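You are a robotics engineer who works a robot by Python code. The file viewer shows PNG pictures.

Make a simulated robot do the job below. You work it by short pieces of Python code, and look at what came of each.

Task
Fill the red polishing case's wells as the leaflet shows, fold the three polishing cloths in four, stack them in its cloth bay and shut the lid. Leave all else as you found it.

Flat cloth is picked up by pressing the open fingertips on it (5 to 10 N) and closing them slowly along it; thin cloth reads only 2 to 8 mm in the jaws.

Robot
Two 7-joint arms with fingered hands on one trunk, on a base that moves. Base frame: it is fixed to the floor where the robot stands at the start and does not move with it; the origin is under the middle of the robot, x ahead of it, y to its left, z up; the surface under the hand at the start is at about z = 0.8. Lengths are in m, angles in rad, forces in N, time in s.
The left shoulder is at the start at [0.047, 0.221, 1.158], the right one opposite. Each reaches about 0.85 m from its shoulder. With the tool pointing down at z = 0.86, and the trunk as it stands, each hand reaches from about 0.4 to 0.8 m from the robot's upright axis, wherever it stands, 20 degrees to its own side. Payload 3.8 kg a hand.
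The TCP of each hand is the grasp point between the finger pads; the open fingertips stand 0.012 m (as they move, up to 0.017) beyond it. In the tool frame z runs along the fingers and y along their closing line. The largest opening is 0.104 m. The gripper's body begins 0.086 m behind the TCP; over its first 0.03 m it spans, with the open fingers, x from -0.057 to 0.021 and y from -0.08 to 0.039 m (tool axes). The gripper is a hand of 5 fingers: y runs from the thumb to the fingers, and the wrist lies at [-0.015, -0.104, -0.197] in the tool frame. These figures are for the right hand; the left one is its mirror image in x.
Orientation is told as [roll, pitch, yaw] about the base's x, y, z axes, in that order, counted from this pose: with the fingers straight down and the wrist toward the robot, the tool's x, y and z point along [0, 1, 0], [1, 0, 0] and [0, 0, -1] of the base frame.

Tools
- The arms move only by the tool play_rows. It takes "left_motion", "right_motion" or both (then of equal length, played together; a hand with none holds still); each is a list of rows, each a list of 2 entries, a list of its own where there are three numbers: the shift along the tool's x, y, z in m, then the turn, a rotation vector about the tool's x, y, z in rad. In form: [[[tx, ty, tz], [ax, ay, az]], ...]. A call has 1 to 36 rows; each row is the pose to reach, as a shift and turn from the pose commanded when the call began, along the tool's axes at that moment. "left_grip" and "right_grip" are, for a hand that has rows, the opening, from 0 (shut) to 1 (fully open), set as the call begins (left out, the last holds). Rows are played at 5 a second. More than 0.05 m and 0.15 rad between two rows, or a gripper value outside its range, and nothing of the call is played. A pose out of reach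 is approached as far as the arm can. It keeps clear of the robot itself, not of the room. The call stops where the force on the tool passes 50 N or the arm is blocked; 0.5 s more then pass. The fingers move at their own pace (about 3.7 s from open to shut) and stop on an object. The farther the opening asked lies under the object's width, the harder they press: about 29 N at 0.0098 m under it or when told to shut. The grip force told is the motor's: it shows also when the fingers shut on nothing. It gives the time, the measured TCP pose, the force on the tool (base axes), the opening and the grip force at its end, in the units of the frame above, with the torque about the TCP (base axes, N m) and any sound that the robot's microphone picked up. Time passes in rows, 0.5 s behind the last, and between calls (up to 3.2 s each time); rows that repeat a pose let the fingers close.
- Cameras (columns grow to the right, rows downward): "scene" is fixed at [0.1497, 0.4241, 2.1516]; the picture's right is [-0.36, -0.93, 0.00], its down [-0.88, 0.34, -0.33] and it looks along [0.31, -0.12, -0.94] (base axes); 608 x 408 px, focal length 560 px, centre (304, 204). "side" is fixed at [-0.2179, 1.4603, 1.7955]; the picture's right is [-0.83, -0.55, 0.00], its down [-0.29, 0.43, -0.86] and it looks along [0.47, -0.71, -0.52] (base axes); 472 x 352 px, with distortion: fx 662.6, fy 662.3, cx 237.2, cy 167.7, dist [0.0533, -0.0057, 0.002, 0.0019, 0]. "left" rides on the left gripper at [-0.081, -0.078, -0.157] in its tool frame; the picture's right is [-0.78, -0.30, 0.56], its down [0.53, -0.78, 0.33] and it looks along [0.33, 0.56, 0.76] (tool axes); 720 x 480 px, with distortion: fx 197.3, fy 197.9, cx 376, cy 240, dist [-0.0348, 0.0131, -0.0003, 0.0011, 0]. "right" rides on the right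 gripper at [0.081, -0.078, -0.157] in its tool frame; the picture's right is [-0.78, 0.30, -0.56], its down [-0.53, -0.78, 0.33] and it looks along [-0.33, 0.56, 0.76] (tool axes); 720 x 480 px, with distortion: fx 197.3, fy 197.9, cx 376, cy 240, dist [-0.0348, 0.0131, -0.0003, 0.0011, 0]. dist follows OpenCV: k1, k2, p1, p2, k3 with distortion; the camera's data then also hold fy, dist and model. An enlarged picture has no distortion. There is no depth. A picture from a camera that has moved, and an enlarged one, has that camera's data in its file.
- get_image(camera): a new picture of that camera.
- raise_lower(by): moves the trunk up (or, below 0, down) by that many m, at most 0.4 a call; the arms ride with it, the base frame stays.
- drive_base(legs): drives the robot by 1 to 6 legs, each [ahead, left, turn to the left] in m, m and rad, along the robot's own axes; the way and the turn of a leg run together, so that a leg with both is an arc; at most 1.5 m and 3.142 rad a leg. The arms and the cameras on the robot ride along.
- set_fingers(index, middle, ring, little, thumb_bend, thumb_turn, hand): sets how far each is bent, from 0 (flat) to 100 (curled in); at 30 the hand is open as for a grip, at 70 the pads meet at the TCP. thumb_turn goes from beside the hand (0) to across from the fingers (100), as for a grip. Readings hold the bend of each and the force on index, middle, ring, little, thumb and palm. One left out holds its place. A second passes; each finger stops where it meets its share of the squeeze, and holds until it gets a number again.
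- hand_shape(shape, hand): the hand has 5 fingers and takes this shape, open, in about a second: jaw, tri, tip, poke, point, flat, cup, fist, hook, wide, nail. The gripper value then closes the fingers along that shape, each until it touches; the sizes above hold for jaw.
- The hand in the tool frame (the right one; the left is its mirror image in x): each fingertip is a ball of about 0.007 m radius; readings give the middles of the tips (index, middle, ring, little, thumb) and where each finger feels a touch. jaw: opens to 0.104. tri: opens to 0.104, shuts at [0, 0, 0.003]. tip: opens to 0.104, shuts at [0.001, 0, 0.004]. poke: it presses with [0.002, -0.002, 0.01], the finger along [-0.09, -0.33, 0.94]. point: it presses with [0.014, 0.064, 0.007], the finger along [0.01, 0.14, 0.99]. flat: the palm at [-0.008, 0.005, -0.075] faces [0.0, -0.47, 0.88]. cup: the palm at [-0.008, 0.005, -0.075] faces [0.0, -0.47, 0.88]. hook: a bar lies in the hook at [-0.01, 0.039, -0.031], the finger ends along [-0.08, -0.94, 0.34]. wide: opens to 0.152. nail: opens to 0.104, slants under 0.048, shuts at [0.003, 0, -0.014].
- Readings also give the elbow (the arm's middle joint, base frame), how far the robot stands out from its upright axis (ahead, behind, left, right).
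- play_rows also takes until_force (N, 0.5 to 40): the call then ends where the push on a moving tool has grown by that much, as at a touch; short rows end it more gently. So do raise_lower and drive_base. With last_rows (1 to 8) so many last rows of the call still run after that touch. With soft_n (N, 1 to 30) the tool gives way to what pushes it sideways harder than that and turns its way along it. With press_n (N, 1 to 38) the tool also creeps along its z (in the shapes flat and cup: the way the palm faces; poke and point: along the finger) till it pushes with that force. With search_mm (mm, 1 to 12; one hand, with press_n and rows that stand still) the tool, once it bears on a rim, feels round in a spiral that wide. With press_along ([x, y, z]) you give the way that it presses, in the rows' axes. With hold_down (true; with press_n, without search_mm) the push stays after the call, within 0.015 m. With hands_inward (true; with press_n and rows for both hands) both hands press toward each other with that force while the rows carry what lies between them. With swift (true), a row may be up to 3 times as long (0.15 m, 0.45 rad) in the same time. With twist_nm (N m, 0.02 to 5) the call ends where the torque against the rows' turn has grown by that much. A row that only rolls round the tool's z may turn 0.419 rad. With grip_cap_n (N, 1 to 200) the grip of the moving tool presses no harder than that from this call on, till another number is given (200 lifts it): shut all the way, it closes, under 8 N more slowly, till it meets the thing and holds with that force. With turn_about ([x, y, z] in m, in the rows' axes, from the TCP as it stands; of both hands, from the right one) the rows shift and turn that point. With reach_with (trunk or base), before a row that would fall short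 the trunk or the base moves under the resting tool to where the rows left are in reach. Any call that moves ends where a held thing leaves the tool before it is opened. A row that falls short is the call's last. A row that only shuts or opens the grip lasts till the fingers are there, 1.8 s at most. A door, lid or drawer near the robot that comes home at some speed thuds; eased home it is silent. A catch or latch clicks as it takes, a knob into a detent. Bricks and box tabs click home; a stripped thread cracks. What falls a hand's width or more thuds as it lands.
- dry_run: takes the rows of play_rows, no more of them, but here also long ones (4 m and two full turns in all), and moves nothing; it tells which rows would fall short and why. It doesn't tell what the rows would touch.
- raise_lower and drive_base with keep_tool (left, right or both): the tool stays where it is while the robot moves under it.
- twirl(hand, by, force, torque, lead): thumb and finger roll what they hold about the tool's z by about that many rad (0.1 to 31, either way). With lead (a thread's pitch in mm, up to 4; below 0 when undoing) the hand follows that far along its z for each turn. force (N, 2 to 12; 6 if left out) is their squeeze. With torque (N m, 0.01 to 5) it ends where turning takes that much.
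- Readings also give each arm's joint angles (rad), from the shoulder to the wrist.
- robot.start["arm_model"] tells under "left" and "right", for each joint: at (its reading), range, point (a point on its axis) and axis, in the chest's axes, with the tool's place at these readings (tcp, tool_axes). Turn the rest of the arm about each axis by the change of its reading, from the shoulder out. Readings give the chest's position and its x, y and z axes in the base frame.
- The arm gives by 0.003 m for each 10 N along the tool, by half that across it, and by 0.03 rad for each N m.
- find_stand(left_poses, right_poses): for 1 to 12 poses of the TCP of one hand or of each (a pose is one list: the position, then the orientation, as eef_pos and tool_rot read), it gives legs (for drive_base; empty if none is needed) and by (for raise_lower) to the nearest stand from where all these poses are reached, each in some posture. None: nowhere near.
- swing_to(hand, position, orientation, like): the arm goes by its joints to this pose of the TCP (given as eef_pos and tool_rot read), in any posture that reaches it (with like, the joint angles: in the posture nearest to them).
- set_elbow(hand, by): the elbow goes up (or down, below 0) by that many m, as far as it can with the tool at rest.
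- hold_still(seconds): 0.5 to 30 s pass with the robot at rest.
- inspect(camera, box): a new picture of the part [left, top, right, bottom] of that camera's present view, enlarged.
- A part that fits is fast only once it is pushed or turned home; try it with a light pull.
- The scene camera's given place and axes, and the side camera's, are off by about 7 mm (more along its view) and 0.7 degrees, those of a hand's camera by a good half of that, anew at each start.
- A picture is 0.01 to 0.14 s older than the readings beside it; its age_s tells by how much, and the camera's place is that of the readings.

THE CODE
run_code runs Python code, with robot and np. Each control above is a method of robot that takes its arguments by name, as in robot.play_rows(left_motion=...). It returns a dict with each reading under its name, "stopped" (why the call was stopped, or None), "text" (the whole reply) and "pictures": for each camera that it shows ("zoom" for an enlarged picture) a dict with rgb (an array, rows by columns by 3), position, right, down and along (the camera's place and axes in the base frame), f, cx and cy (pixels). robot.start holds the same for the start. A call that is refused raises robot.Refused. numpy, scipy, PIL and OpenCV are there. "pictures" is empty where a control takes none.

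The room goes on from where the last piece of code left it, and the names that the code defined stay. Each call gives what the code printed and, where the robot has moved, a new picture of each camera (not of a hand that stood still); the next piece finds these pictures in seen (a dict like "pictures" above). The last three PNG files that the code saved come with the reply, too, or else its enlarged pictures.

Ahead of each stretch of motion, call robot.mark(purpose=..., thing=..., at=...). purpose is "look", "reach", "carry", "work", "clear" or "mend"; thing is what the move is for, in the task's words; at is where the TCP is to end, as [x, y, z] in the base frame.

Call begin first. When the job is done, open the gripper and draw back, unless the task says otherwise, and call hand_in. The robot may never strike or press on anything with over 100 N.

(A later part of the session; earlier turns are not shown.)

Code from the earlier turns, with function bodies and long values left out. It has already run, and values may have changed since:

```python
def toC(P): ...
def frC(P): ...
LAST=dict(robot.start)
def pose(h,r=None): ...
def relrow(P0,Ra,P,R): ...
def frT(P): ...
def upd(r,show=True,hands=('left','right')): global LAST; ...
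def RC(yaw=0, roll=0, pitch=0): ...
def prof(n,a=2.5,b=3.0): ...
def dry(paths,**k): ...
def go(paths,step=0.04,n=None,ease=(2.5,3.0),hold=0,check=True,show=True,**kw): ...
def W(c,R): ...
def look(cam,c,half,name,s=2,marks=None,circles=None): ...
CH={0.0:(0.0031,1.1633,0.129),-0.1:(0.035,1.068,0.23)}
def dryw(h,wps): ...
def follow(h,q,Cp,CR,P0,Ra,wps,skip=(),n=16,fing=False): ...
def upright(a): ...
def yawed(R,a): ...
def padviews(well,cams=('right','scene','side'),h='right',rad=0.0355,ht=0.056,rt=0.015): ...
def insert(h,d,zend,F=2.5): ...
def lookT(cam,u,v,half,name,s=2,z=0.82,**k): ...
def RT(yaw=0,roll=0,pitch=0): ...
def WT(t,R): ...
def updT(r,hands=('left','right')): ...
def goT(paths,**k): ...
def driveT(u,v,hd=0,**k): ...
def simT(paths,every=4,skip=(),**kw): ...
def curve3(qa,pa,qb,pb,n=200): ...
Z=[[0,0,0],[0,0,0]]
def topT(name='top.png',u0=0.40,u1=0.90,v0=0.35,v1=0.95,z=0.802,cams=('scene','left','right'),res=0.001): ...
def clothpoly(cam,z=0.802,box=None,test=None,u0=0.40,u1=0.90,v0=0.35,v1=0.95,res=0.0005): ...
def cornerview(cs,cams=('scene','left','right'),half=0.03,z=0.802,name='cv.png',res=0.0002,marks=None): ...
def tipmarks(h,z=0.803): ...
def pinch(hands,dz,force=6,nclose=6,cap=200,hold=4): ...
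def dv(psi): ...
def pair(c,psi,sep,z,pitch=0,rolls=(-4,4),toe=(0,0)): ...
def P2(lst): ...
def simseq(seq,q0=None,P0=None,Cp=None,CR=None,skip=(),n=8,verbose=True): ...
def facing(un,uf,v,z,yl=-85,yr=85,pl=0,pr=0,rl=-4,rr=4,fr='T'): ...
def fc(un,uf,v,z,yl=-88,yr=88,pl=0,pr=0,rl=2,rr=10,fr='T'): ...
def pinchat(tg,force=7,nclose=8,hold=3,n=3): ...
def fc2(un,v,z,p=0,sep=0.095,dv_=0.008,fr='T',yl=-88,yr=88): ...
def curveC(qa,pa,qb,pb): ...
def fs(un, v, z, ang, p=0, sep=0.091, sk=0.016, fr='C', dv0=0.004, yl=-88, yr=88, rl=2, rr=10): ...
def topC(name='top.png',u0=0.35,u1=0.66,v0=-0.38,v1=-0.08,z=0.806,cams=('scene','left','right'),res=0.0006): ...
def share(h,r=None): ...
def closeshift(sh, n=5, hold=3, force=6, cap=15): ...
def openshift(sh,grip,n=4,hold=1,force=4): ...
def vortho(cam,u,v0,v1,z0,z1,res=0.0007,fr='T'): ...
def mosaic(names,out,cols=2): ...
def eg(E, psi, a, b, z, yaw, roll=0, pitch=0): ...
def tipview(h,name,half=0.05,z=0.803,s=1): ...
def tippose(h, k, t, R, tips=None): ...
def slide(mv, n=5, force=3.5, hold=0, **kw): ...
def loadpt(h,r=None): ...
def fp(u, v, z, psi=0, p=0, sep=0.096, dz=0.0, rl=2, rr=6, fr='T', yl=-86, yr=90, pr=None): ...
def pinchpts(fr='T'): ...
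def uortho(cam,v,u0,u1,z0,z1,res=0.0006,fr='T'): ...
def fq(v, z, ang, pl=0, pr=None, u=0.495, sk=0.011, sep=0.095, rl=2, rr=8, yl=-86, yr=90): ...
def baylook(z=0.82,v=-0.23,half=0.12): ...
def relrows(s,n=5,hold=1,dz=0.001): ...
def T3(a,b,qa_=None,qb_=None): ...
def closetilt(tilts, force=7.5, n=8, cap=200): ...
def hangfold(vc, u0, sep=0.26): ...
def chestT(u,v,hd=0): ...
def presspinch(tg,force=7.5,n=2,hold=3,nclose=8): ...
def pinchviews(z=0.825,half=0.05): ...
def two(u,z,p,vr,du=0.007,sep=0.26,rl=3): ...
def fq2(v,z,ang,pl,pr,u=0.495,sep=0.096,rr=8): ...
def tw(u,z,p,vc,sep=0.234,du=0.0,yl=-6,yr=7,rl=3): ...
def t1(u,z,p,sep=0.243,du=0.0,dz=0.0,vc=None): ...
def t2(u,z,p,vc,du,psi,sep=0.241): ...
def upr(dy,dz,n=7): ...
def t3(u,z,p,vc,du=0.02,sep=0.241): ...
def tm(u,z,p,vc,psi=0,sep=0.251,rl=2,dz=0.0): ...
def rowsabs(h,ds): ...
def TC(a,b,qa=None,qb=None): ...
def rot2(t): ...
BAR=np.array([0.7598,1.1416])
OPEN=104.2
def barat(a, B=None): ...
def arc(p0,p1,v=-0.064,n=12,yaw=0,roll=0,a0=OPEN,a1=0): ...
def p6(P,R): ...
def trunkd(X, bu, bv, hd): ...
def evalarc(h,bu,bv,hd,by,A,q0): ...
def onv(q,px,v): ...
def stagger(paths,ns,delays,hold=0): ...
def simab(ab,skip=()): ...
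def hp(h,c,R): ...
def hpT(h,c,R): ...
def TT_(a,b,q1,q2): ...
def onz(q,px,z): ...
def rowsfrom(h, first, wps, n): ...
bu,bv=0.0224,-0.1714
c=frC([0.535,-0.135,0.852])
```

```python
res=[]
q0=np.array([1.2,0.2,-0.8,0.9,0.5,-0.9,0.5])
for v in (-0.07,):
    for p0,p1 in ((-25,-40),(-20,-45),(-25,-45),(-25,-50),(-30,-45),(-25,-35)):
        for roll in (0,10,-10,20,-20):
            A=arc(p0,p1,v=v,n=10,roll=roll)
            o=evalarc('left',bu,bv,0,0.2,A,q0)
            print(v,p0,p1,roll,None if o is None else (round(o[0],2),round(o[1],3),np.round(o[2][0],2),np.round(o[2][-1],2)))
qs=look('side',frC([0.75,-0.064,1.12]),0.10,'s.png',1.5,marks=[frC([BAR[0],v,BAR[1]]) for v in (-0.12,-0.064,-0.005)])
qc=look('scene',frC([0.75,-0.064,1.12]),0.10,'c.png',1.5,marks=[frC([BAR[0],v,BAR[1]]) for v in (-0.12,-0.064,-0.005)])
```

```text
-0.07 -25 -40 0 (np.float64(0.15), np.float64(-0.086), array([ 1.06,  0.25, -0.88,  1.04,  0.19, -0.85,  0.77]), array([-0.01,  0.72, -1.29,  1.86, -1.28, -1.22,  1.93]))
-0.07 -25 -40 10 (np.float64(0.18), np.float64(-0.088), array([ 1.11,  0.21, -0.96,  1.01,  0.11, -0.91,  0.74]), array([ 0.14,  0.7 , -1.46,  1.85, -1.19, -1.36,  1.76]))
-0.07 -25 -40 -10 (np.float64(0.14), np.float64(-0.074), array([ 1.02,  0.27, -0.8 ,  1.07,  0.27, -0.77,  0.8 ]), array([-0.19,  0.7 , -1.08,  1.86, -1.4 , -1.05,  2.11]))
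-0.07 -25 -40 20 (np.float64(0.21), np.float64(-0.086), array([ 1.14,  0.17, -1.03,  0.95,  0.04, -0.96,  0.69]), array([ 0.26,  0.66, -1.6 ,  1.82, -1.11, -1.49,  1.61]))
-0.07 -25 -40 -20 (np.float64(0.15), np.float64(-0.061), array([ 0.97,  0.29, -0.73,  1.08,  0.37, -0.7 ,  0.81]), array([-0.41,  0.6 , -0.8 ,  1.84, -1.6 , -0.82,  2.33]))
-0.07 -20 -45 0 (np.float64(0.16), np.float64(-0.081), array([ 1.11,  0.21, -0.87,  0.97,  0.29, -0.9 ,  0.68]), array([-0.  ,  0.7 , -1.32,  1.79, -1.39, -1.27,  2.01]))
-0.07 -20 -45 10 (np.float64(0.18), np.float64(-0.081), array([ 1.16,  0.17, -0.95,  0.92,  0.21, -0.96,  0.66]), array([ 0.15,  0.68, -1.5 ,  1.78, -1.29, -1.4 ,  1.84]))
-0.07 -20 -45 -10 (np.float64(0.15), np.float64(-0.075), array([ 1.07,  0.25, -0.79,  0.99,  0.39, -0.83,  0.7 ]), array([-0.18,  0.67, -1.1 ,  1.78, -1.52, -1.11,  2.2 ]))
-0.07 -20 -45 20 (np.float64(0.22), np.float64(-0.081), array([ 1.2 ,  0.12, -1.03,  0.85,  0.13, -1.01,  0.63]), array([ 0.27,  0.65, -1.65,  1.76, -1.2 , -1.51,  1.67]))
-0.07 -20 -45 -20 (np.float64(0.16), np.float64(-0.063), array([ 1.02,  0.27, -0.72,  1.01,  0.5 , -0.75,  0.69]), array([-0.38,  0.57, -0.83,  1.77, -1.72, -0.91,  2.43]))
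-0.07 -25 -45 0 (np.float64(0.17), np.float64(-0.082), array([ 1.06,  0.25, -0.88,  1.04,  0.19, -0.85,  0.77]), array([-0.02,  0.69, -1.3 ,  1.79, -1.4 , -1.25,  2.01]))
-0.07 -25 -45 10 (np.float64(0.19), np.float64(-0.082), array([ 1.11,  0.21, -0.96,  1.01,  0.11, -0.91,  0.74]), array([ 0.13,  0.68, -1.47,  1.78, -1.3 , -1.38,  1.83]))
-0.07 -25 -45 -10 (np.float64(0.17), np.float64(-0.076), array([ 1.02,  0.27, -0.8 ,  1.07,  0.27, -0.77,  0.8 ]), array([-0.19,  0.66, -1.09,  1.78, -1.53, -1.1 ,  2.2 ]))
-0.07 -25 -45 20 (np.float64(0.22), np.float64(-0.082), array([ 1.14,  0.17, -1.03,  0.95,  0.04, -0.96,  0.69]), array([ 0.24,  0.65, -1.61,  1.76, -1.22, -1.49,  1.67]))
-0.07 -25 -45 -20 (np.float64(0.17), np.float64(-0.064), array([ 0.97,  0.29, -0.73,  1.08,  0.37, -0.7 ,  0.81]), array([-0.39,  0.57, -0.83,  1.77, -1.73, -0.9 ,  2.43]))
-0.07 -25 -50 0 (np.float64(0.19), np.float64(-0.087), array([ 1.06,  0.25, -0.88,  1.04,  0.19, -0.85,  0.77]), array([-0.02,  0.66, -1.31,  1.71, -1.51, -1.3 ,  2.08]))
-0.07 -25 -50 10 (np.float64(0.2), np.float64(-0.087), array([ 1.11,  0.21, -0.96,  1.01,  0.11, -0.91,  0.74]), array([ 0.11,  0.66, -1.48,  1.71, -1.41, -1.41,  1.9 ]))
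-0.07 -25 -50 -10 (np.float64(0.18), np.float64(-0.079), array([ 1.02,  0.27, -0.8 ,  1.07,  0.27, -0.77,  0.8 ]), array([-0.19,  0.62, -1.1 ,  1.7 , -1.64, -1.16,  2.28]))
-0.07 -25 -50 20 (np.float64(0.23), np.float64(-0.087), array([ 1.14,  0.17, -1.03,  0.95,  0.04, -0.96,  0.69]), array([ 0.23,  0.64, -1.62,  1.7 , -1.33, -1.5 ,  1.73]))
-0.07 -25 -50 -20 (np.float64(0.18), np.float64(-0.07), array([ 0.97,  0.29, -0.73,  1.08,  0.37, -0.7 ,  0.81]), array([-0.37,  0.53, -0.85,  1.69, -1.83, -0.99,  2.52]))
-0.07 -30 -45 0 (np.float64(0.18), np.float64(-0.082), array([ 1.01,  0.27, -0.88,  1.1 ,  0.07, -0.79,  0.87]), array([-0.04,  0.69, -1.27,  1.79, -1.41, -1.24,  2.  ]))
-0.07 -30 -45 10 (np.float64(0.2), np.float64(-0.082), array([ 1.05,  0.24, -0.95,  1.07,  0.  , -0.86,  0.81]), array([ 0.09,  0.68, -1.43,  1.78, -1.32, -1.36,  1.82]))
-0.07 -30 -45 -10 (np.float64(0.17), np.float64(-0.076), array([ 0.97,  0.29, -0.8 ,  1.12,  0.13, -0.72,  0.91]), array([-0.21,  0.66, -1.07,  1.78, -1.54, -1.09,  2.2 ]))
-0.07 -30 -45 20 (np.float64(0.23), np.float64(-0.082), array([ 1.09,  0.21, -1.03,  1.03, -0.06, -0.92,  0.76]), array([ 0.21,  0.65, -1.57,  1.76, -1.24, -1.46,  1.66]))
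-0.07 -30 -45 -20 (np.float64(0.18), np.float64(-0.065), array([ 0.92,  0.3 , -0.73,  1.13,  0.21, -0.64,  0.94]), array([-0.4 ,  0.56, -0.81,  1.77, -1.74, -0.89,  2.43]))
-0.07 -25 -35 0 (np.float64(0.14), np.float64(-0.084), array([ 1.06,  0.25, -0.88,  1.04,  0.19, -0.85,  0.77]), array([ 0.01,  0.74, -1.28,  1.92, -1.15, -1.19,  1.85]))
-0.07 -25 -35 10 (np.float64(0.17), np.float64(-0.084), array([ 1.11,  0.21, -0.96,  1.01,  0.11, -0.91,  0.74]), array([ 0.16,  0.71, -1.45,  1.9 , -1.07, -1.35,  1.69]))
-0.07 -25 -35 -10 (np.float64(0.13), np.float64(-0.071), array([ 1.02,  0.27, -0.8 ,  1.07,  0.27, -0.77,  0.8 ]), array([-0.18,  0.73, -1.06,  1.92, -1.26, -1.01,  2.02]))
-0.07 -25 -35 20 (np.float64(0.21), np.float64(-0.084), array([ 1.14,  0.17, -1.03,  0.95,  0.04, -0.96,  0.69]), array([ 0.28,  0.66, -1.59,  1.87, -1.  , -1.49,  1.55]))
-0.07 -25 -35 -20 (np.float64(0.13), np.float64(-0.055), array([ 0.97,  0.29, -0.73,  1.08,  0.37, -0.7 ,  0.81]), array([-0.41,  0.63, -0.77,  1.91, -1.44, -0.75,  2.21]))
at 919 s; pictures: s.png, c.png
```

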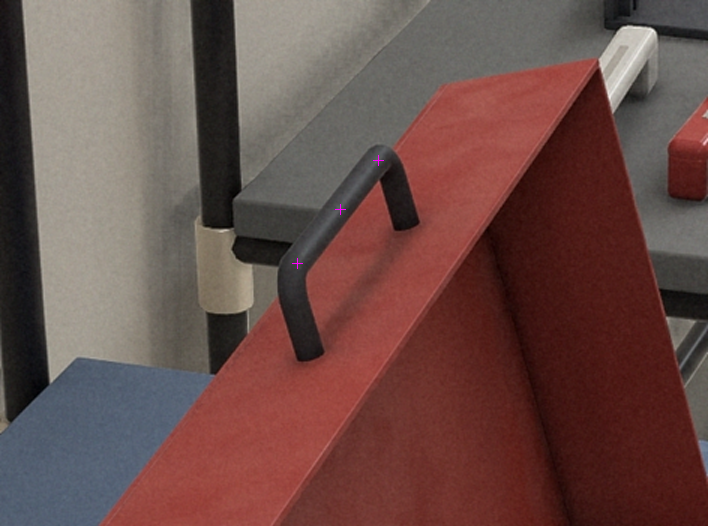

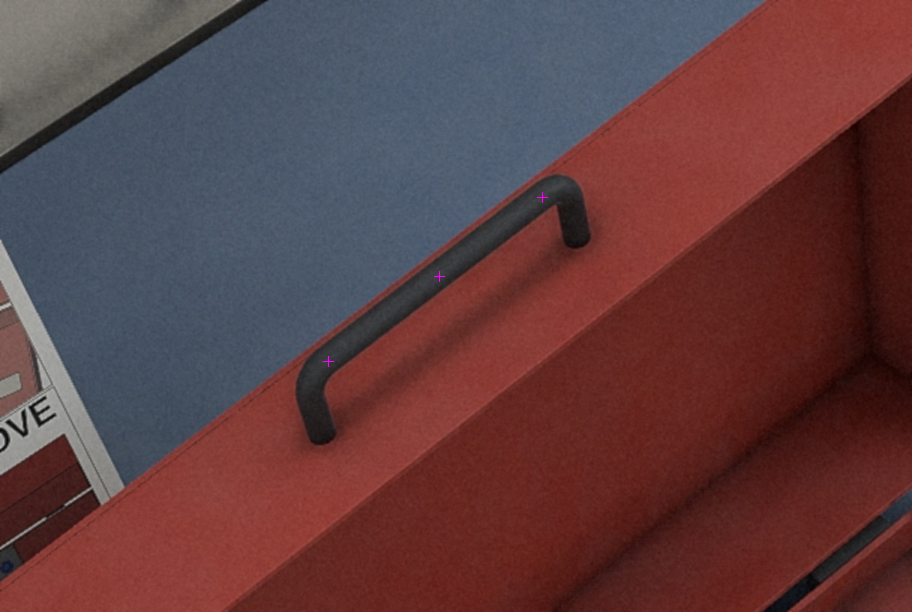

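```python
VB=-0.072; DEEP=0.007
def barpose(a,p0=-25,p1=-42,roll=0,v=VB,B=None,back=0.0):
    b=barat(a,B); p=p1+(p0-p1)*a/OPEN; R=RC(0,roll,p)
    return (frC([b[0],v,b[1]])+R[:,2]*(DEEP-back),R)
P0,Ra=pose('left')
for p0,p1,roll in ((-25,-42,0),(-25,-35,0),(-25,-42,-10),(-25,-42,10),(-25,-50,0)):
    seq=[W([0.55,-0.11,1.19],RC(-45,0,-10)),barpose(OPEN,p0,p1,roll,back=0.06),barpose(OPEN,p0,p1,roll)]+[barpose(a,p0,p1,roll) for a in np.linspace(OPEN,-2,16)[1:]]
    rows=[relrow(P0,Ra,*s) for s in seq]
    Pr,Rr=pose('right'); rr=[relrow(Pr,Rr,*W([0.42,-0.45,1.14],RC(15,0,-10)))]*len(rows)
    t=robot.dry_run(left_motion=rows,right_motion=rr)['text']; print(p0,p1,roll,'\n',t)
```

```text
-25 -42 0 
 every row is in reach
left fingertips at the last pose, as now bent (base frame): [[0.362, 0.046, 0.886], [0.356, 0.062, 0.886], [0.349, 0.078, 0.889], [0.338, 0.088, 0.9], [0.324, 0.039, 0.852]]
right fingertips at the last pose, as now bent (base frame): [[0.562, -0.267, 1.143], [0.572, -0.281, 1.143], [0.582, -0.295, 1.146], [0.59, -0.307, 1.159], [0.523, -0.301, 1.135]]
-25 -35 0 
 every row is in reach
left fingertips at the last pose, as now bent (base frame): [[0.363, 0.046, 0.883], [0.357, 0.062, 0.883], [0.351, 0.078, 0.886], [0.34, 0.089, 0.898], [0.321, 0.038, 0.854]]
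right fingertips at the last pose, as now bent (base frame): [[0.562, -0.267, 1.143], [0.572, -0.281, 1.143], [0.582, -0.295, 1.146], [0.59, -0.307, 1.159], [0.523, -0.301, 1.135]]
-25 -42 -10 
 every row is in reach
left fingertips at the last pose, as now bent (base frame): [[0.361, 0.047, 0.887], [0.356, 0.063, 0.884], [0.349, 0.079, 0.884], [0.337, 0.092, 0.892], [0.325, 0.035, 0.853]]
right fingertips at the last pose, as now bent (base frame): [[0.562, -0.267, 1.143], [0.572, -0.281, 1.143], [0.582, -0.295, 1.146], [0.59, -0.307, 1.159], [0.523, -0.301, 1.135]]
-25 -42 10 
 every row is in reach
left fingertips at the last pose, as now bent (base frame): [[0.362, 0.045, 0.885], [0.357, 0.06, 0.888], [0.35, 0.075, 0.893], [0.339, 0.084, 0.907], [0.322, 0.043, 0.853]]
right fingertips at the last pose, as now bent (base frame): [[0.562, -0.267, 1.143], [0.572, -0.281, 1.143], [0.582, -0.295, 1.146], [0.59, -0.307, 1.159], [0.523, -0.301, 1.135]]
-25 -50 0 
 left hand would fall short: row 18 (row 18: the arm would meet the robot's body; short by 0.028 m and 0.017 rad; the last pose is in reach with the trunk moved by -0.15 m; with reach_with the robot looks for a place from which the rows are in reach)
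left fingertips at the last pose, as now bent (base frame): [[0.36, 0.045, 0.89], [0.355, 0.062, 0.89], [0.348, 0.077, 0.892], [0.335, 0.087, 0.902], [0.327, 0.04, 0.851]]
right fingertips at the last pose, as now bent (base frame): [[0.562, -0.267, 1.143], [0.572, -0.281, 1.143], [0.582, -0.295, 1.146], [0.59, -0.307, 1.159], [0.523, -0.301, 1.135]]
at 919 s; pictures: scene, side
```

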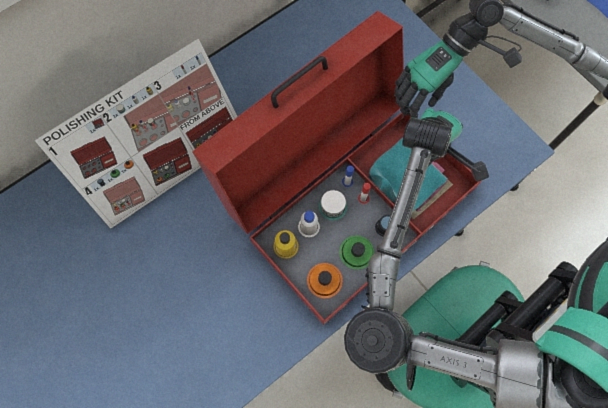

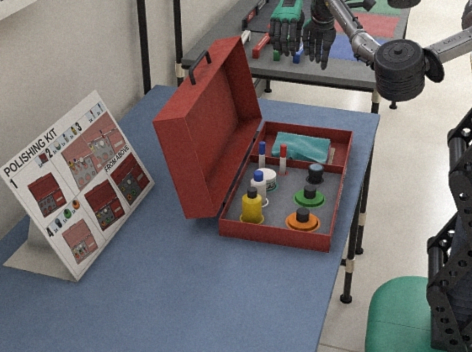

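```python
for p0,p1,roll in ((-25,-35,0),(-25,-35,10),(-25,-35,-10),(-25,-30,0),(-25,-40,0)):
    for du in (0,-0.015,-0.03):
        seq=[W([0.55,-0.11,1.19],RC(-45,0,-10)),barpose(OPEN,p0,p1,roll,back=0.06),barpose(OPEN,p0,p1,roll)]+[barpose(a,p0,p1,roll) for a in np.linspace(OPEN,0,16)[1:]]
        e=barpose(0,p0,p1,roll); d=frC([du,0,0])-frC([0,0,0])
        seq+=[(e[0]+d,e[1]),(e[0]+d-0.03*e[1][:,2],e[1]),(e[0]+d-0.03*e[1][:,2]+[0,0,0.05],RC(0,roll,p1+8)),W([0.33,0.05,1.08],RC(0,0,-15))]
        rows=[relrow(P0,Ra,*s) for s in seq]
        Pr,Rr=pose('right'); rr=[relrow(Pr,Rr,*W([0.42,-0.45,1.14],RC(15,0,-10)))]*len(rows)
        t=robot.dry_run(left_motion=rows,right_motion=rr)['text']; print(p0,p1,roll,du,t.split('\n')[0][:150])
```

```text
-25 -35 0 0 left hand would fall short: row 22 (row 22: joint 4 at its end (1 is at the shoulder); short by 0.103 m and 0.14 rad; the last pose is in reach with t
-25 -35 0 -0.015 left hand would fall short: row 22 (row 22: joint 4 at its end (1 is at the shoulder); short by 0.109 m and 0.14 rad; the last pose is in reach with t
-25 -35 0 -0.03 left hand would fall short: row 20, 22 (row 20: the arm would meet the robot's body; short by 0.01 m and 0.0 rad; the last pose is in reach with the t
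-25 -35 10 0 left hand would fall short: row 22 (row 22: joint 4 at its end (1 is at the shoulder); short by 0.1 m and 0.175 rad; the last pose is in reach with th
-25 -35 10 -0.015 left hand would fall short: row 22 (row 22: joint 4 at its end (1 is at the shoulder); short by 0.106 m and 0.175 rad; the last pose is in reach with 
-25 -35 10 -0.03 left hand would fall short: row 19, 20, 22 (row 19: the arm would meet the robot's body; short by 0.004 m and 0.0 rad; the last pose is in reach with 
-25 -35 -10 0 left hand would fall short: row 22 (row 22: joint 4 at its end (1 is at the shoulder); short by 0.103 m and 0.157 rad; the last pose is in reach with 
-25 -35 -10 -0.015 left hand would fall short: row 22 (row 22: joint 4 at its end (1 is at the shoulder); short by 0.109 m and 0.175 rad; the last pose is in reach with 
-25 -35 -10 -0.03 left hand would fall short: row 22 (row 22: joint 4 at its end (1 is at the shoulder); short by 0.115 m and 0.175 rad; the last pose is in reach with 
-25 -30 0 0 left hand would fall short: row 22 (row 22: joint 4 at its end (1 is at the shoulder); short by 0.107 m and 0.087 rad; the last pose is in reach with 
-25 -30 0 -0.015 left hand would fall short: row 22 (row 22: joint 4 at its end (1 is at the shoulder); short by 0.114 m and 0.087 rad; the last pose is in reach with 
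-25 -30 0 -0.03 left hand would fall short: row 22 (row 22: joint 4 at its end (1 is at the shoulder); short by 0.121 m and 0.087 rad; the last pose is in reach with 
-25 -40 0 0 left hand would fall short: row 22 (row 22: joint 4 at its end (1 is at the shoulder); short by 0.098 m and 0.175 rad; the last pose is in reach with 
-25 -40 0 -0.015 left hand would fall short: row 20, 22 (row 20: the arm would meet the robot's body; short by 0.03 m and 0.0 rad; the last pose is in reach with the t
-25 -40 0 -0.03 left hand would fall short: row 19, 20, 22 (row 19: the arm would meet the robot's body; short by 0.015 m and 0.0 rad; the last pose is in reach with
at 919 s; pictures: scene, side
```

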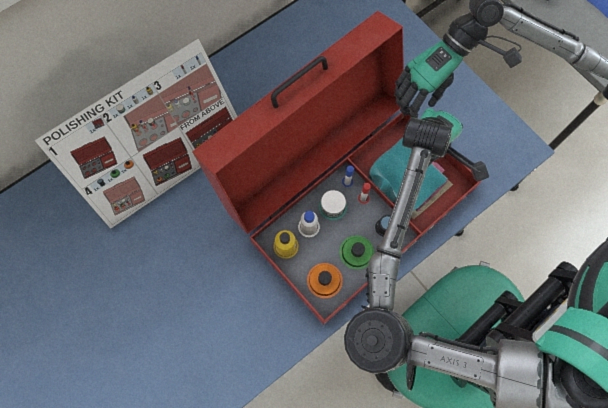

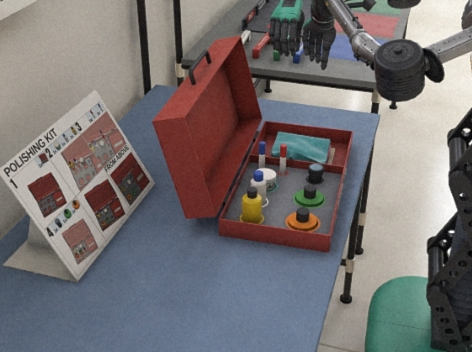

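```python
def bp(a,back=0.0,B=None,d=(0,0)):
    P,R=barpose(a,-25,-35,0,VB,B,back); return (P+frC([d[0],0,d[1]])-frC([0,0,0]),R)
pl=[W([0.50,-0.115,1.175],RC(-55,0,-3)),W([0.62,-0.08,1.205],RC(-20,0,-18)),bp(OPEN,back=0.06)]
pr=[W([0.51,-0.31,1.14],RC(60,4,-8)),W([0.44,-0.45,1.13],RC(20,0,-10))]
print(toC(pl[-1][0]))
simT({'left':pl,'right':pr},step=0.04)
print(dry({'left':pl,'right':pr},step=0.04))
```

```text
[ 0.7374 -0.072   1.1896]
sim rows 16 err 0.000 room (0.12, 'left', 15, 'lid', 'hand') hands (0.013, 1, 'fing', 'fing') {'left': array([ 1.19,  0.4 , -1.07,  1.25,  0.34, -0.97,  0.9 ]), 'right': array([ 0.17,  1.69, -0.42,  2.28,  1.04, -0.56,  0.62])}
every row is in reach (16 rows)
at 919 s; pictures: scene, side
```

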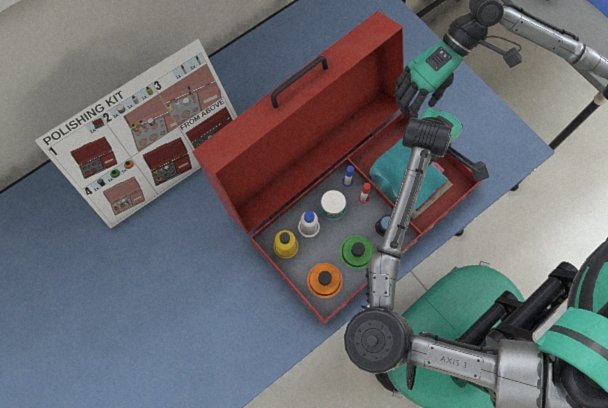

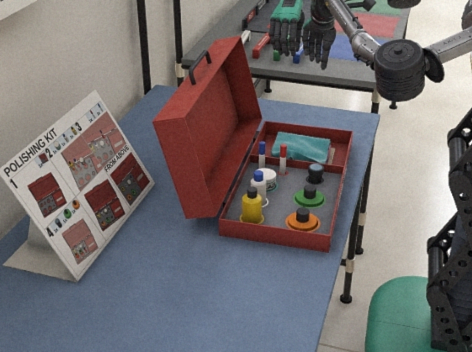

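```python
pr=[W([0.525,-0.31,1.13],RC(60,4,-8)),W([0.49,-0.45,1.08],RC(25,0,-10))]
rows,ab=stagger({'left':pl,'right':pr},{'left':16,'right':14},{'left':2,'right':0})
simab(ab)
t=robot.dry_run(**rows)['text']; print(t.split('\n')[0])
if 'every row is in reach' in t:
    robot.mark(purpose='reach',thing='lid handle',at=[float(x) for x in bp(OPEN)[0]])
    r=upd(robot.play_rows(**rows,left_grip=0.42,right_grip=0.8))
    mk=[frC([BAR[0],v,BAR[1]]) for v in (-0.12,-0.064,-0.005)]
    ql=look('left',frC([0.755,-0.064,1.14]),0.07,'l.png',1.4,marks=mk)
    qs=look('side',frC([0.75,-0.064,1.16]),0.10,'s.png',1.5,marks=mk)
```

```text
rows 18 err 0.000 step 0.036 rot 0.113 room (0.12, 'left', 17, 'lid', 'hand') hands (0.017, 0, 'fing', 'fing') {'left': array([ 1.19,  0.4 , -1.07,  1.25,  0.34, -0.97,  0.9 ]), 'right': array([ 0.26,  1.28, -0.46,  2.02,  1.1 , -0.72,  0.18])}
every row is in reach
t=923.1 stopped=None
 left C[ 0.7364 -0.0727  1.1899] rot[  0.1 -25.1  -0.3] F[-0.2, 0.0, 0.6] w=0.0429 ff=0.1 elbC[0.297 0.137 1.275] q[ 1.19  0.4  -1.08  1.25  0.34 -0.97  0.9 ]
 right C[ 0.4887 -0.4507  1.082 ] rot[ 0.1 -9.7 24.9] F[-0.7, 0.4, 0.4] w=0.0834 ff=0.2 elbC[ 0.079 -0.671  1.282] q[ 0.27  1.29 -0.46  2.03  1.11 -0.72  0.19]
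  * left joints allow a turn about the tool's z of: [1.396, -1.222]
  * right joints allow a turn about the tool's z of: [2.618, -3.142]
  * stops so far: 2, the hardest at 89 N
at 923 s; pictures: scene, right, left, side, l.png, s.png
```

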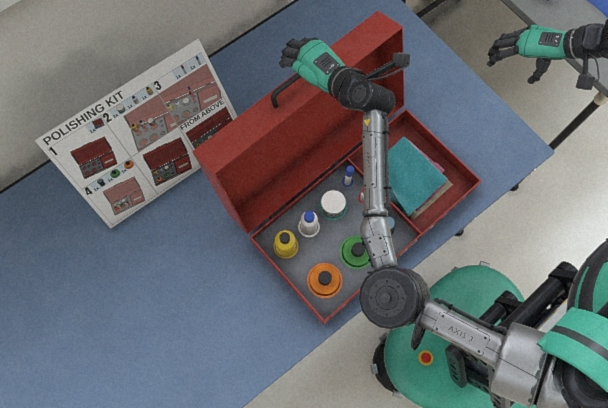

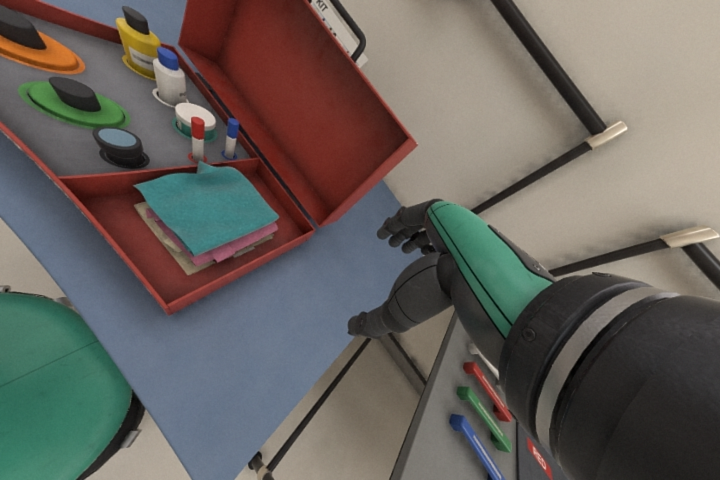

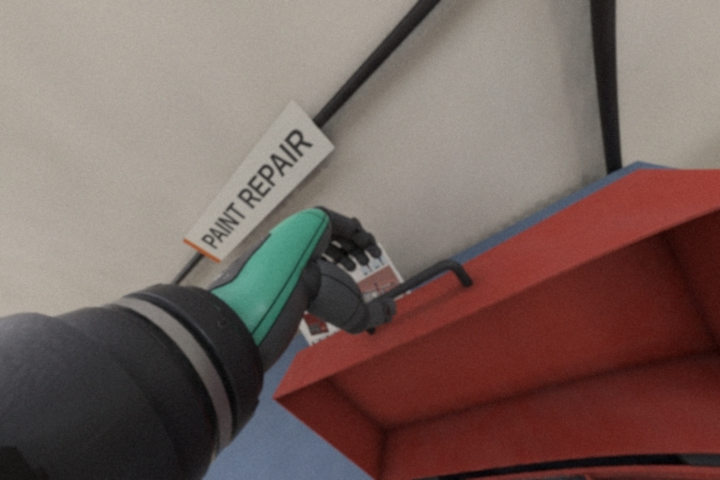

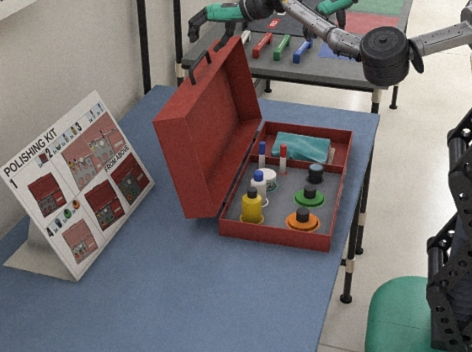

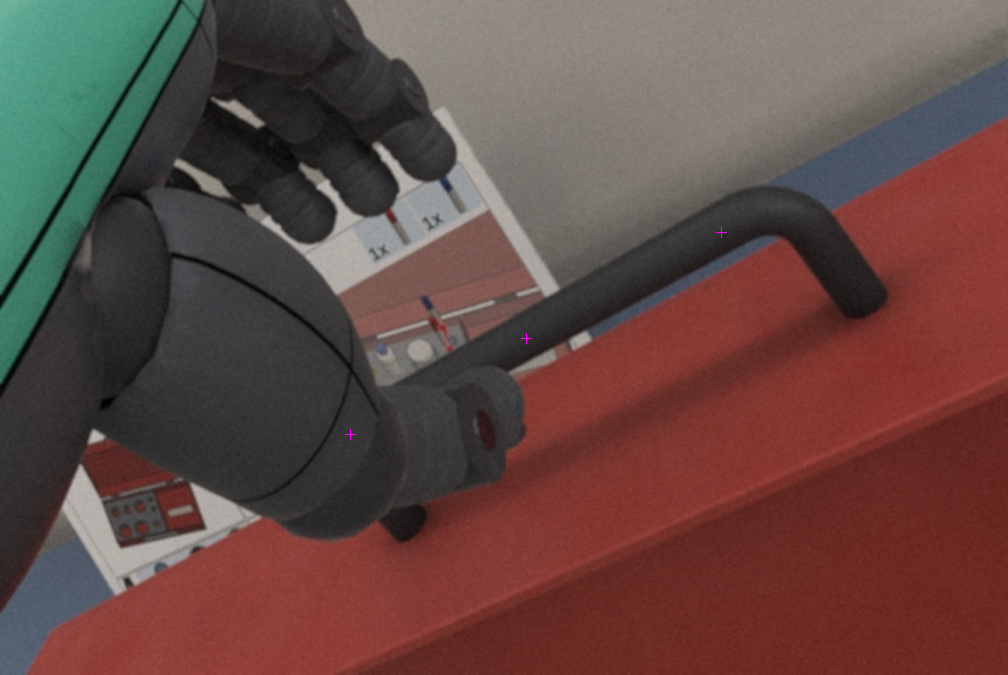

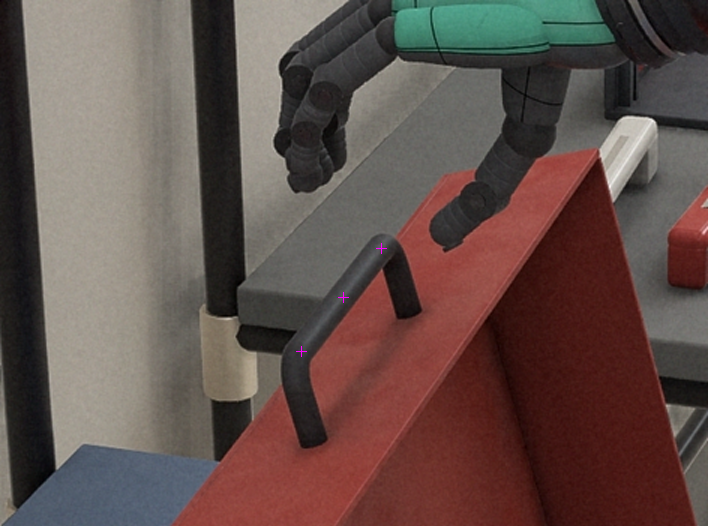

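```python
tips=np.array(LAST['left_fingertips']); print(tips, np.round(toC(tips),4))
P,R=pose('left')
tw=tips if np.linalg.norm(tips[0]-P)<0.2 else np.array([P+R@t for t in tips])
print(np.round((tw-P)@R,4))
qs=look('side',frC([0.745,-0.064,1.17]),0.06,'s.png',1.6,marks=list(tw)+mk)
qc=look('scene',frC([0.745,-0.064,1.17]),0.07,'c.png',1.5,marks=list(tw)+mk)
ql=look('left',frC([0.745,-0.064,1.17]),0.05,'l.png',1.2,marks=list(tw)+mk)
```

```text
[[-0.0063  0.028   0.0042]
 [ 0.0105  0.029   0.0041]
 [ 0.0276  0.0289  0.0009]
 [ 0.0421  0.0314 -0.0123]
 [ 0.0006 -0.0297  0.0029]] [[ 0.0034  0.0285  0.0042]
 [ 0.0195  0.0239  0.0041]
 [ 0.0356  0.0181  0.0009]
 [ 0.0501  0.0156 -0.0123]
 [-0.0093 -0.0282  0.0029]]
[[-0.0063  0.028   0.0042]
 [ 0.0105  0.029   0.0041]
 [ 0.0276  0.0289  0.0009]
 [ 0.0421  0.0314 -0.0123]
 [ 0.0006 -0.0297  0.0029]]
at 923 s; pictures: s.png, c.png, l.png
```

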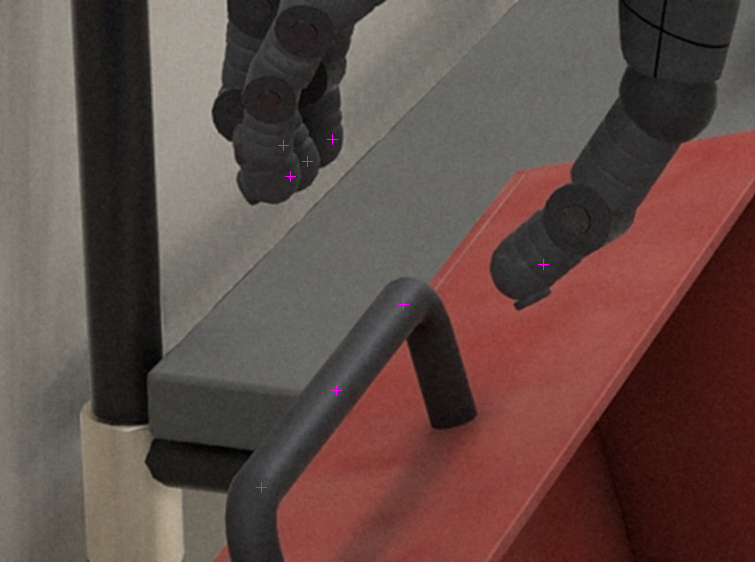

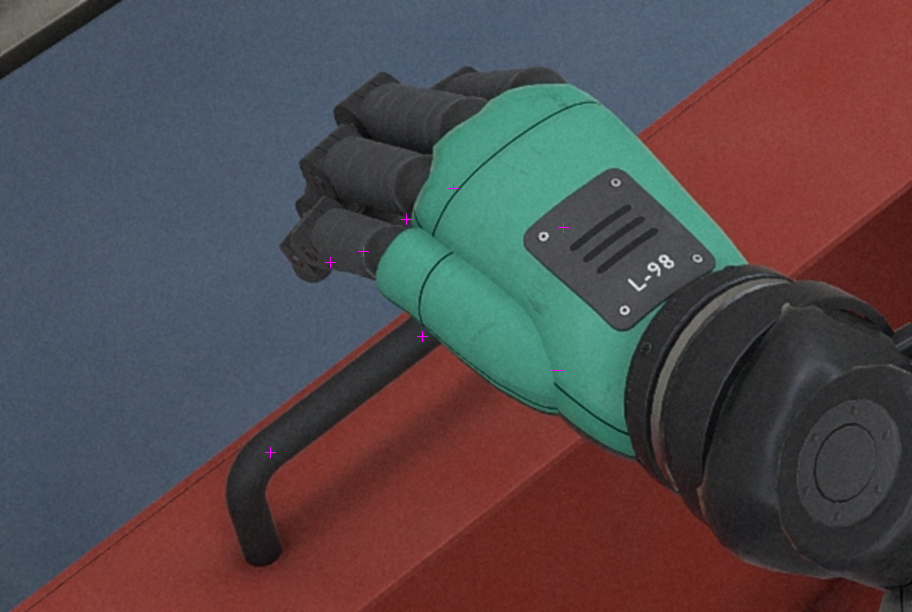

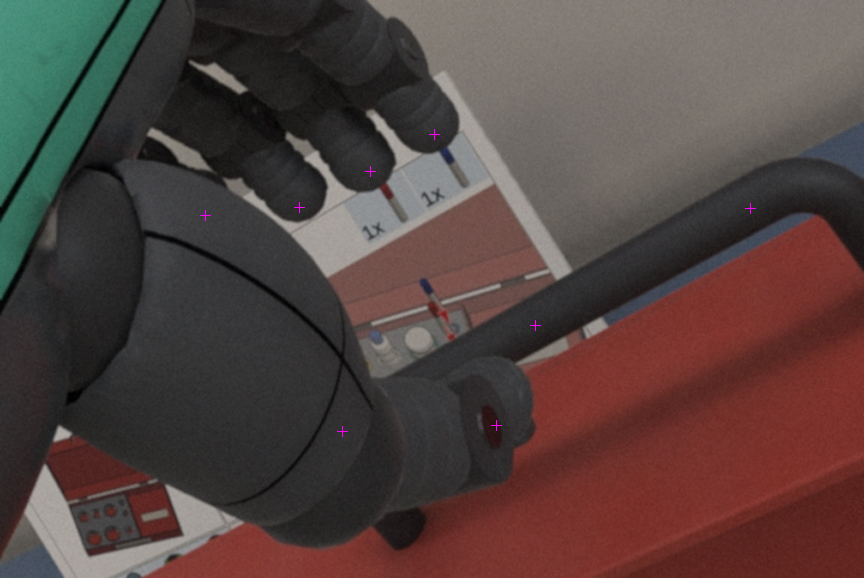

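```python
DD=(-0.002,0.0)
def bp(a,back=0.0,B=None,d=None):
    d=DD if d is None else d
    P,R=barpose(a,-18,-35,0,VB,B,back); return (P+frC([d[0],0,d[1]])-frC([0,0,0]),R)
P0,Ra=pose('left')
seq=[bp(OPEN,back=0.03),bp(OPEN)]+[bp(a) for a in np.linspace(OPEN,-1,16)[1:]]
print(robot.dry_run(left_motion=[relrow(P0,Ra,*s) for s in seq])['text'].split('\n')[0])
robot.mark(purpose='reach',thing='lid handle',at=[float(x) for x in bp(OPEN)[0]])
r=go({'left':[bp(OPEN,back=0.03),bp(OPEN)]},step=0.014,left_grip=0.30)
tw=[pose('left')[0]+pose('left')[1]@t for t in np.array(LAST['left_fingertips'])]
qs=look('side',frC([0.755,-0.064,1.14]),0.06,'s.png',1.6)
ql=look('left',frC([0.755,-0.064,1.14]),0.05,'l.png',1.2)
print(LAST['left_finger forces'])
```

```text
every row is in reach
t=925.2 stopped=None
 left C[ 0.7604 -0.0716  1.1347] rot[  0.4 -17.9  -0.1] F[-0.4, 0.3, 0.3] w=0.0321 ff=0.1 elbC[0.309 0.095 1.278] q[ 1.22  0.26 -1.08  0.92  0.45 -0.87  0.76]
  * left joints allow a turn about the tool's z of: [0.698, -0.698]
  * stops so far: 2, the hardest at 89 N
[0.0, 0.0, 0.1, 0.0, 0.0, 0.1]
at 925 s; pictures: scene, left, side, s.png, l.png
```

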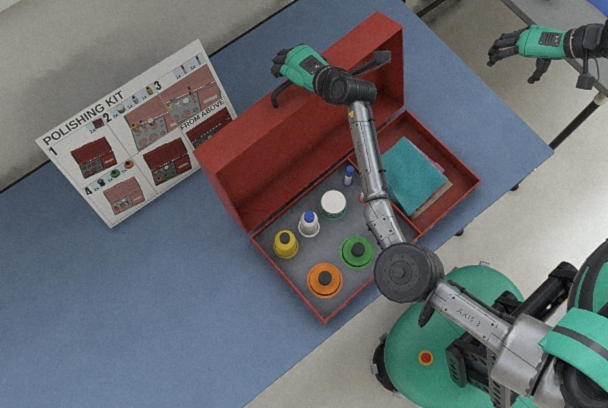

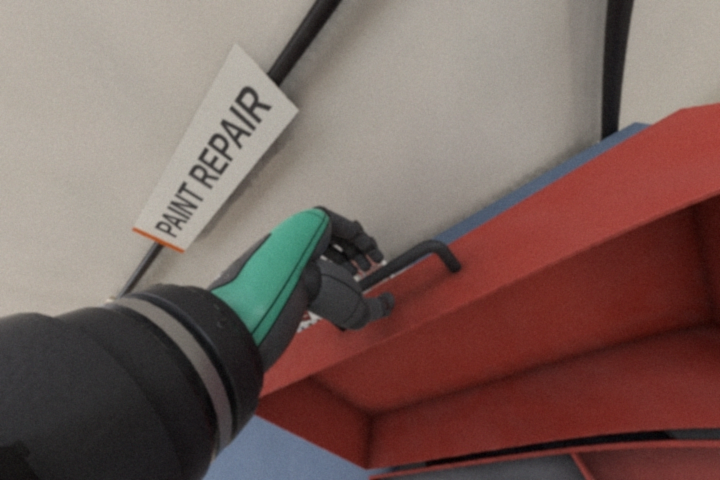

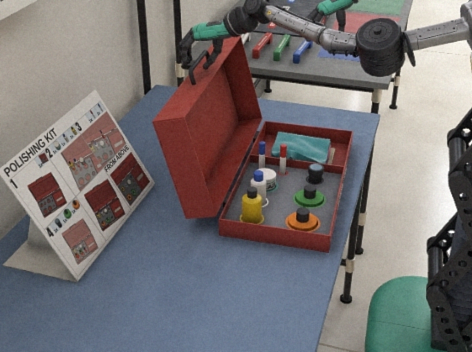

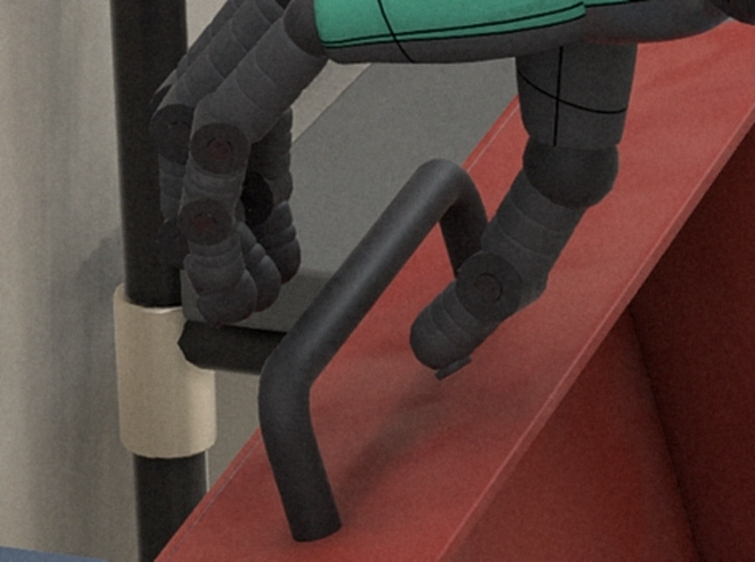

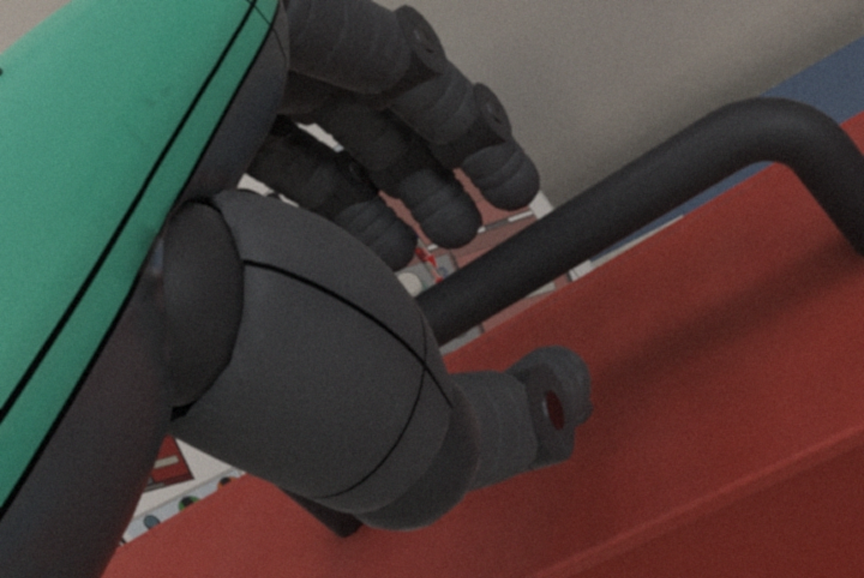

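```python
r=upd(robot.play_rows(left_motion=[Z]*3,left_grip=0.0,grip_cap_n=14))
print(LAST['left_finger forces'],LAST['left_fingertips'],LAST.get('left_touch'),LAST['left_wrist_torque'])
qs=look('side',frC([0.755,-0.064,1.14]),0.06,'s.png',1.6)
ql=look('left',frC([0.755,-0.064,1.14]),0.05,'l.png',1.2)
```

```text
t=928.2 stopped=None
 left C[ 0.7613 -0.0714  1.1337] rot[  0.6 -17.8  -0.4] F[-1.6, -0.3, -1.7] w=0.0015 ff=14.0 elbC[0.309 0.095 1.278] q[ 1.22  0.25 -1.08  0.92  0.45 -0.87  0.75]
 right C[ 0.4891 -0.4506  1.0816] rot[ 0.1 -9.7 24.9] F[-0.6, 0.3, 0.5] w=0.0834 ff=0.1 elbC[ 0.079 -0.671  1.282] q[ 0.27  1.29 -0.46  2.03  1.11 -0.72  0.19]
  * left_mean force: [-0.29, 0.31, 0.17]
  * left_touch: [[-0.0074, 0.003, -0.0025], [0.0113, 0.001, -0.0004], [0.0273, 0.0029, -0.0032], [0.0415, 0.0017, -0.0082], [-0.0014, -0.0082, -0.004]]
  * right_mean force: [-0.63, 0.36, 0.46]
  * left joints allow a turn about the tool's z of: [0.873, -0.698]
  * stops so far: 2, the hardest at 89 N
[5.4, 2.7, 1.5, 3.1, 13.2, 0.0] [[-0.0059, 0.0044, 0.0031], [0.0112, 0.0041, 0.0036], [0.0262, 0.0066, -0.0004], [0.0414, 0.0054, -0.0121], [-0.0012, -0.0107, 0.0029]] [[-0.0074, 0.003, -0.0025], [0.0113, 0.001, -0.0004], [0.0273, 0.0029, -0.0032], [0.0415, 0.0017, -0.0082], [-0.0014, -0.0082, -0.004]] [0.07, 0.01, -0.16]
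at 928 s; pictures: scene, left, side, s.png, l.png
```

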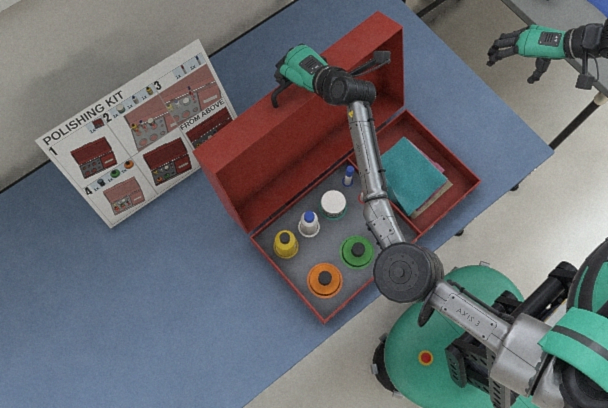

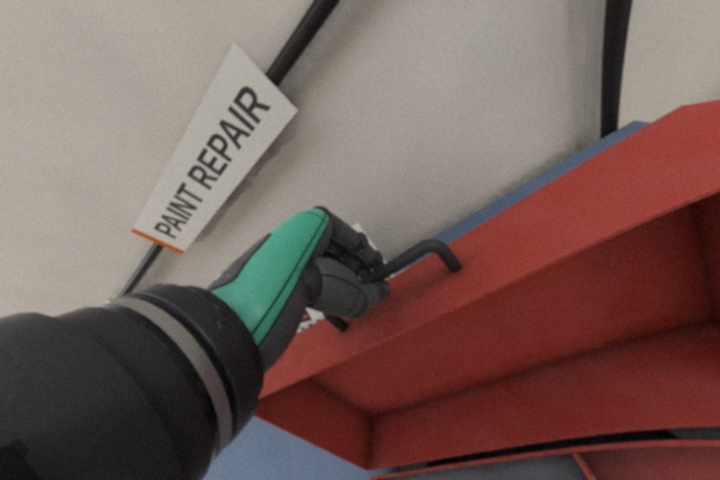

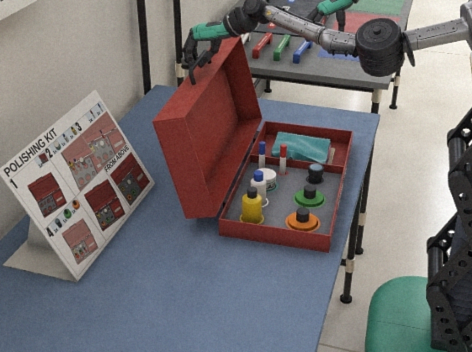

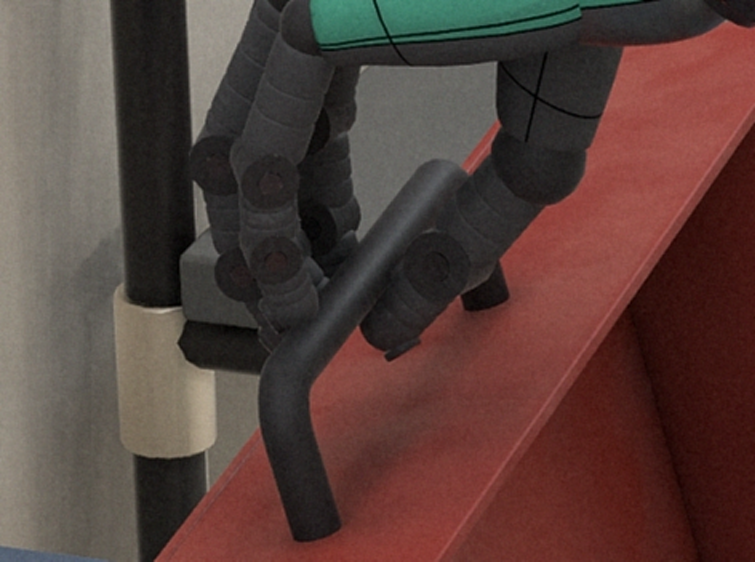

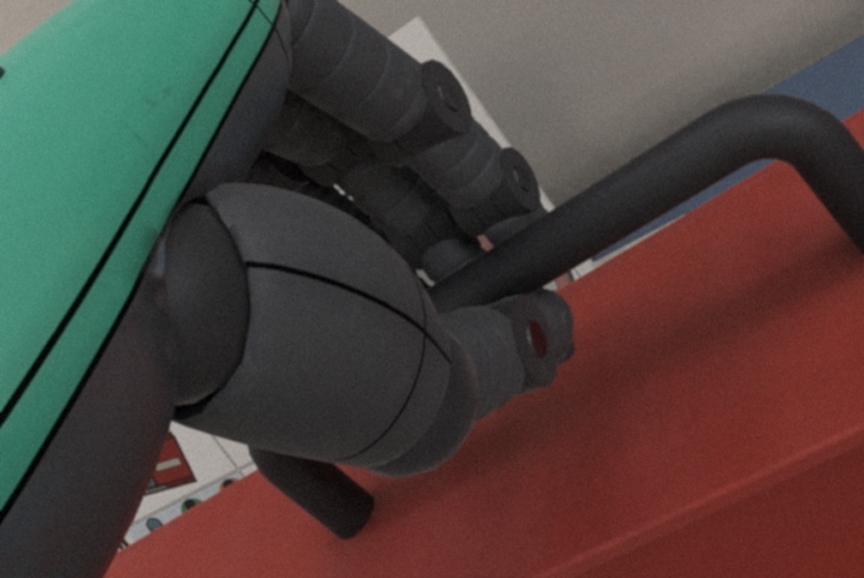

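```python
BT=np.array([0,-0.003,-0.0075])
P,R=pose('left'); bnow=toC(P+R@BT); DD=(bnow[0]-BAR[0],bnow[2]-BAR[1]); VB=bnow[1]; print(bnow,DD)
def lp(a,d=None):
    d=DD if d is None else d
    b=barat(a); R=RC(0,0,-35+17*a/OPEN); return (frC([b[0]+d[0],VB,b[1]+d[1]])-R@BT,R)
def arcrows(a0,a1,n,ease=(2.5,3.0),d=None):
    P0,Ra=pose('left'); fr=prof(n,*ease)[0]
    return [relrow(P0,Ra,*lp(a0+(a1-a0)*f,d)) for f in fr]
rows=arcrows(OPEN,58,14)
print(np.round([np.linalg.norm(np.subtract(b[0],a[0])) for a,b in zip([Z]+rows,rows)],3))
t=robot.dry_run(left_motion=rows)['text']; print(t.split('\n')[0])
if 'every row is in reach' in t:
    robot.mark(purpose='work',thing='lid of the polishing case: shut it',at=[float(x) for x in lp(0)[0]])
    r=upd(robot.play_rows(left_motion=rows),hands=('left',))
    print(LAST['left_finger forces'],LAST['left_fingertips'],LAST['left_wrist_torque'])
    b=barat(58); qs=look('side',frC([b[0],-0.064,b[1]]),0.08,'s.png',1.6,marks=[frC([b[0],v,b[1]]) for v in (-0.12,-0.064,-0.005)])
```

```text
[ 0.7561 -0.0715  1.1399] (np.float64(-0.003653000753328417), np.float64(-0.0016782541668409756))
[0.004 0.013 0.022 0.022 0.022 0.022 0.022 0.022 0.022 0.022 0.022 0.019 0.011 0.004]
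every row is in reach
t=931.4 stopped=None
 left C[ 0.5155 -0.0692  1.131 ] rot[  0.3 -26.    0.2] F[-0.6, 6.8, -3.9] w=0.0004 ff=13.7 elbC[0.202 0.243 1.226] q[ 0.82  0.82 -1.14  2.2   0.04 -1.36  1.27]
  * left_touch: [[-0.0061, 0.002, -0.0035], [0.0109, 0.0011, -0.0011], [0.0283, 0.0021, -0.0035], [0.0428, 0.0011, -0.0113], [-0.0003, -0.0078, -0.005]]
  * left joints allow a turn about the tool's z of: [4.363, -0.873]
  * stops so far: 2, the hardest at 89 N
[3.2, 1.7, 1.1, 8.2, 14.1, 0.1] [[-0.0059, 0.0044, 0.0031], [0.011, 0.0032, 0.0033], [0.0279, 0.007, -0.0012], [0.0433, 0.0045, -0.0125], [0.0007, -0.0105, 0.0024]] [0.32, 0.03, -0.16]
at 931 s; pictures: scene, left, side, s.png
```

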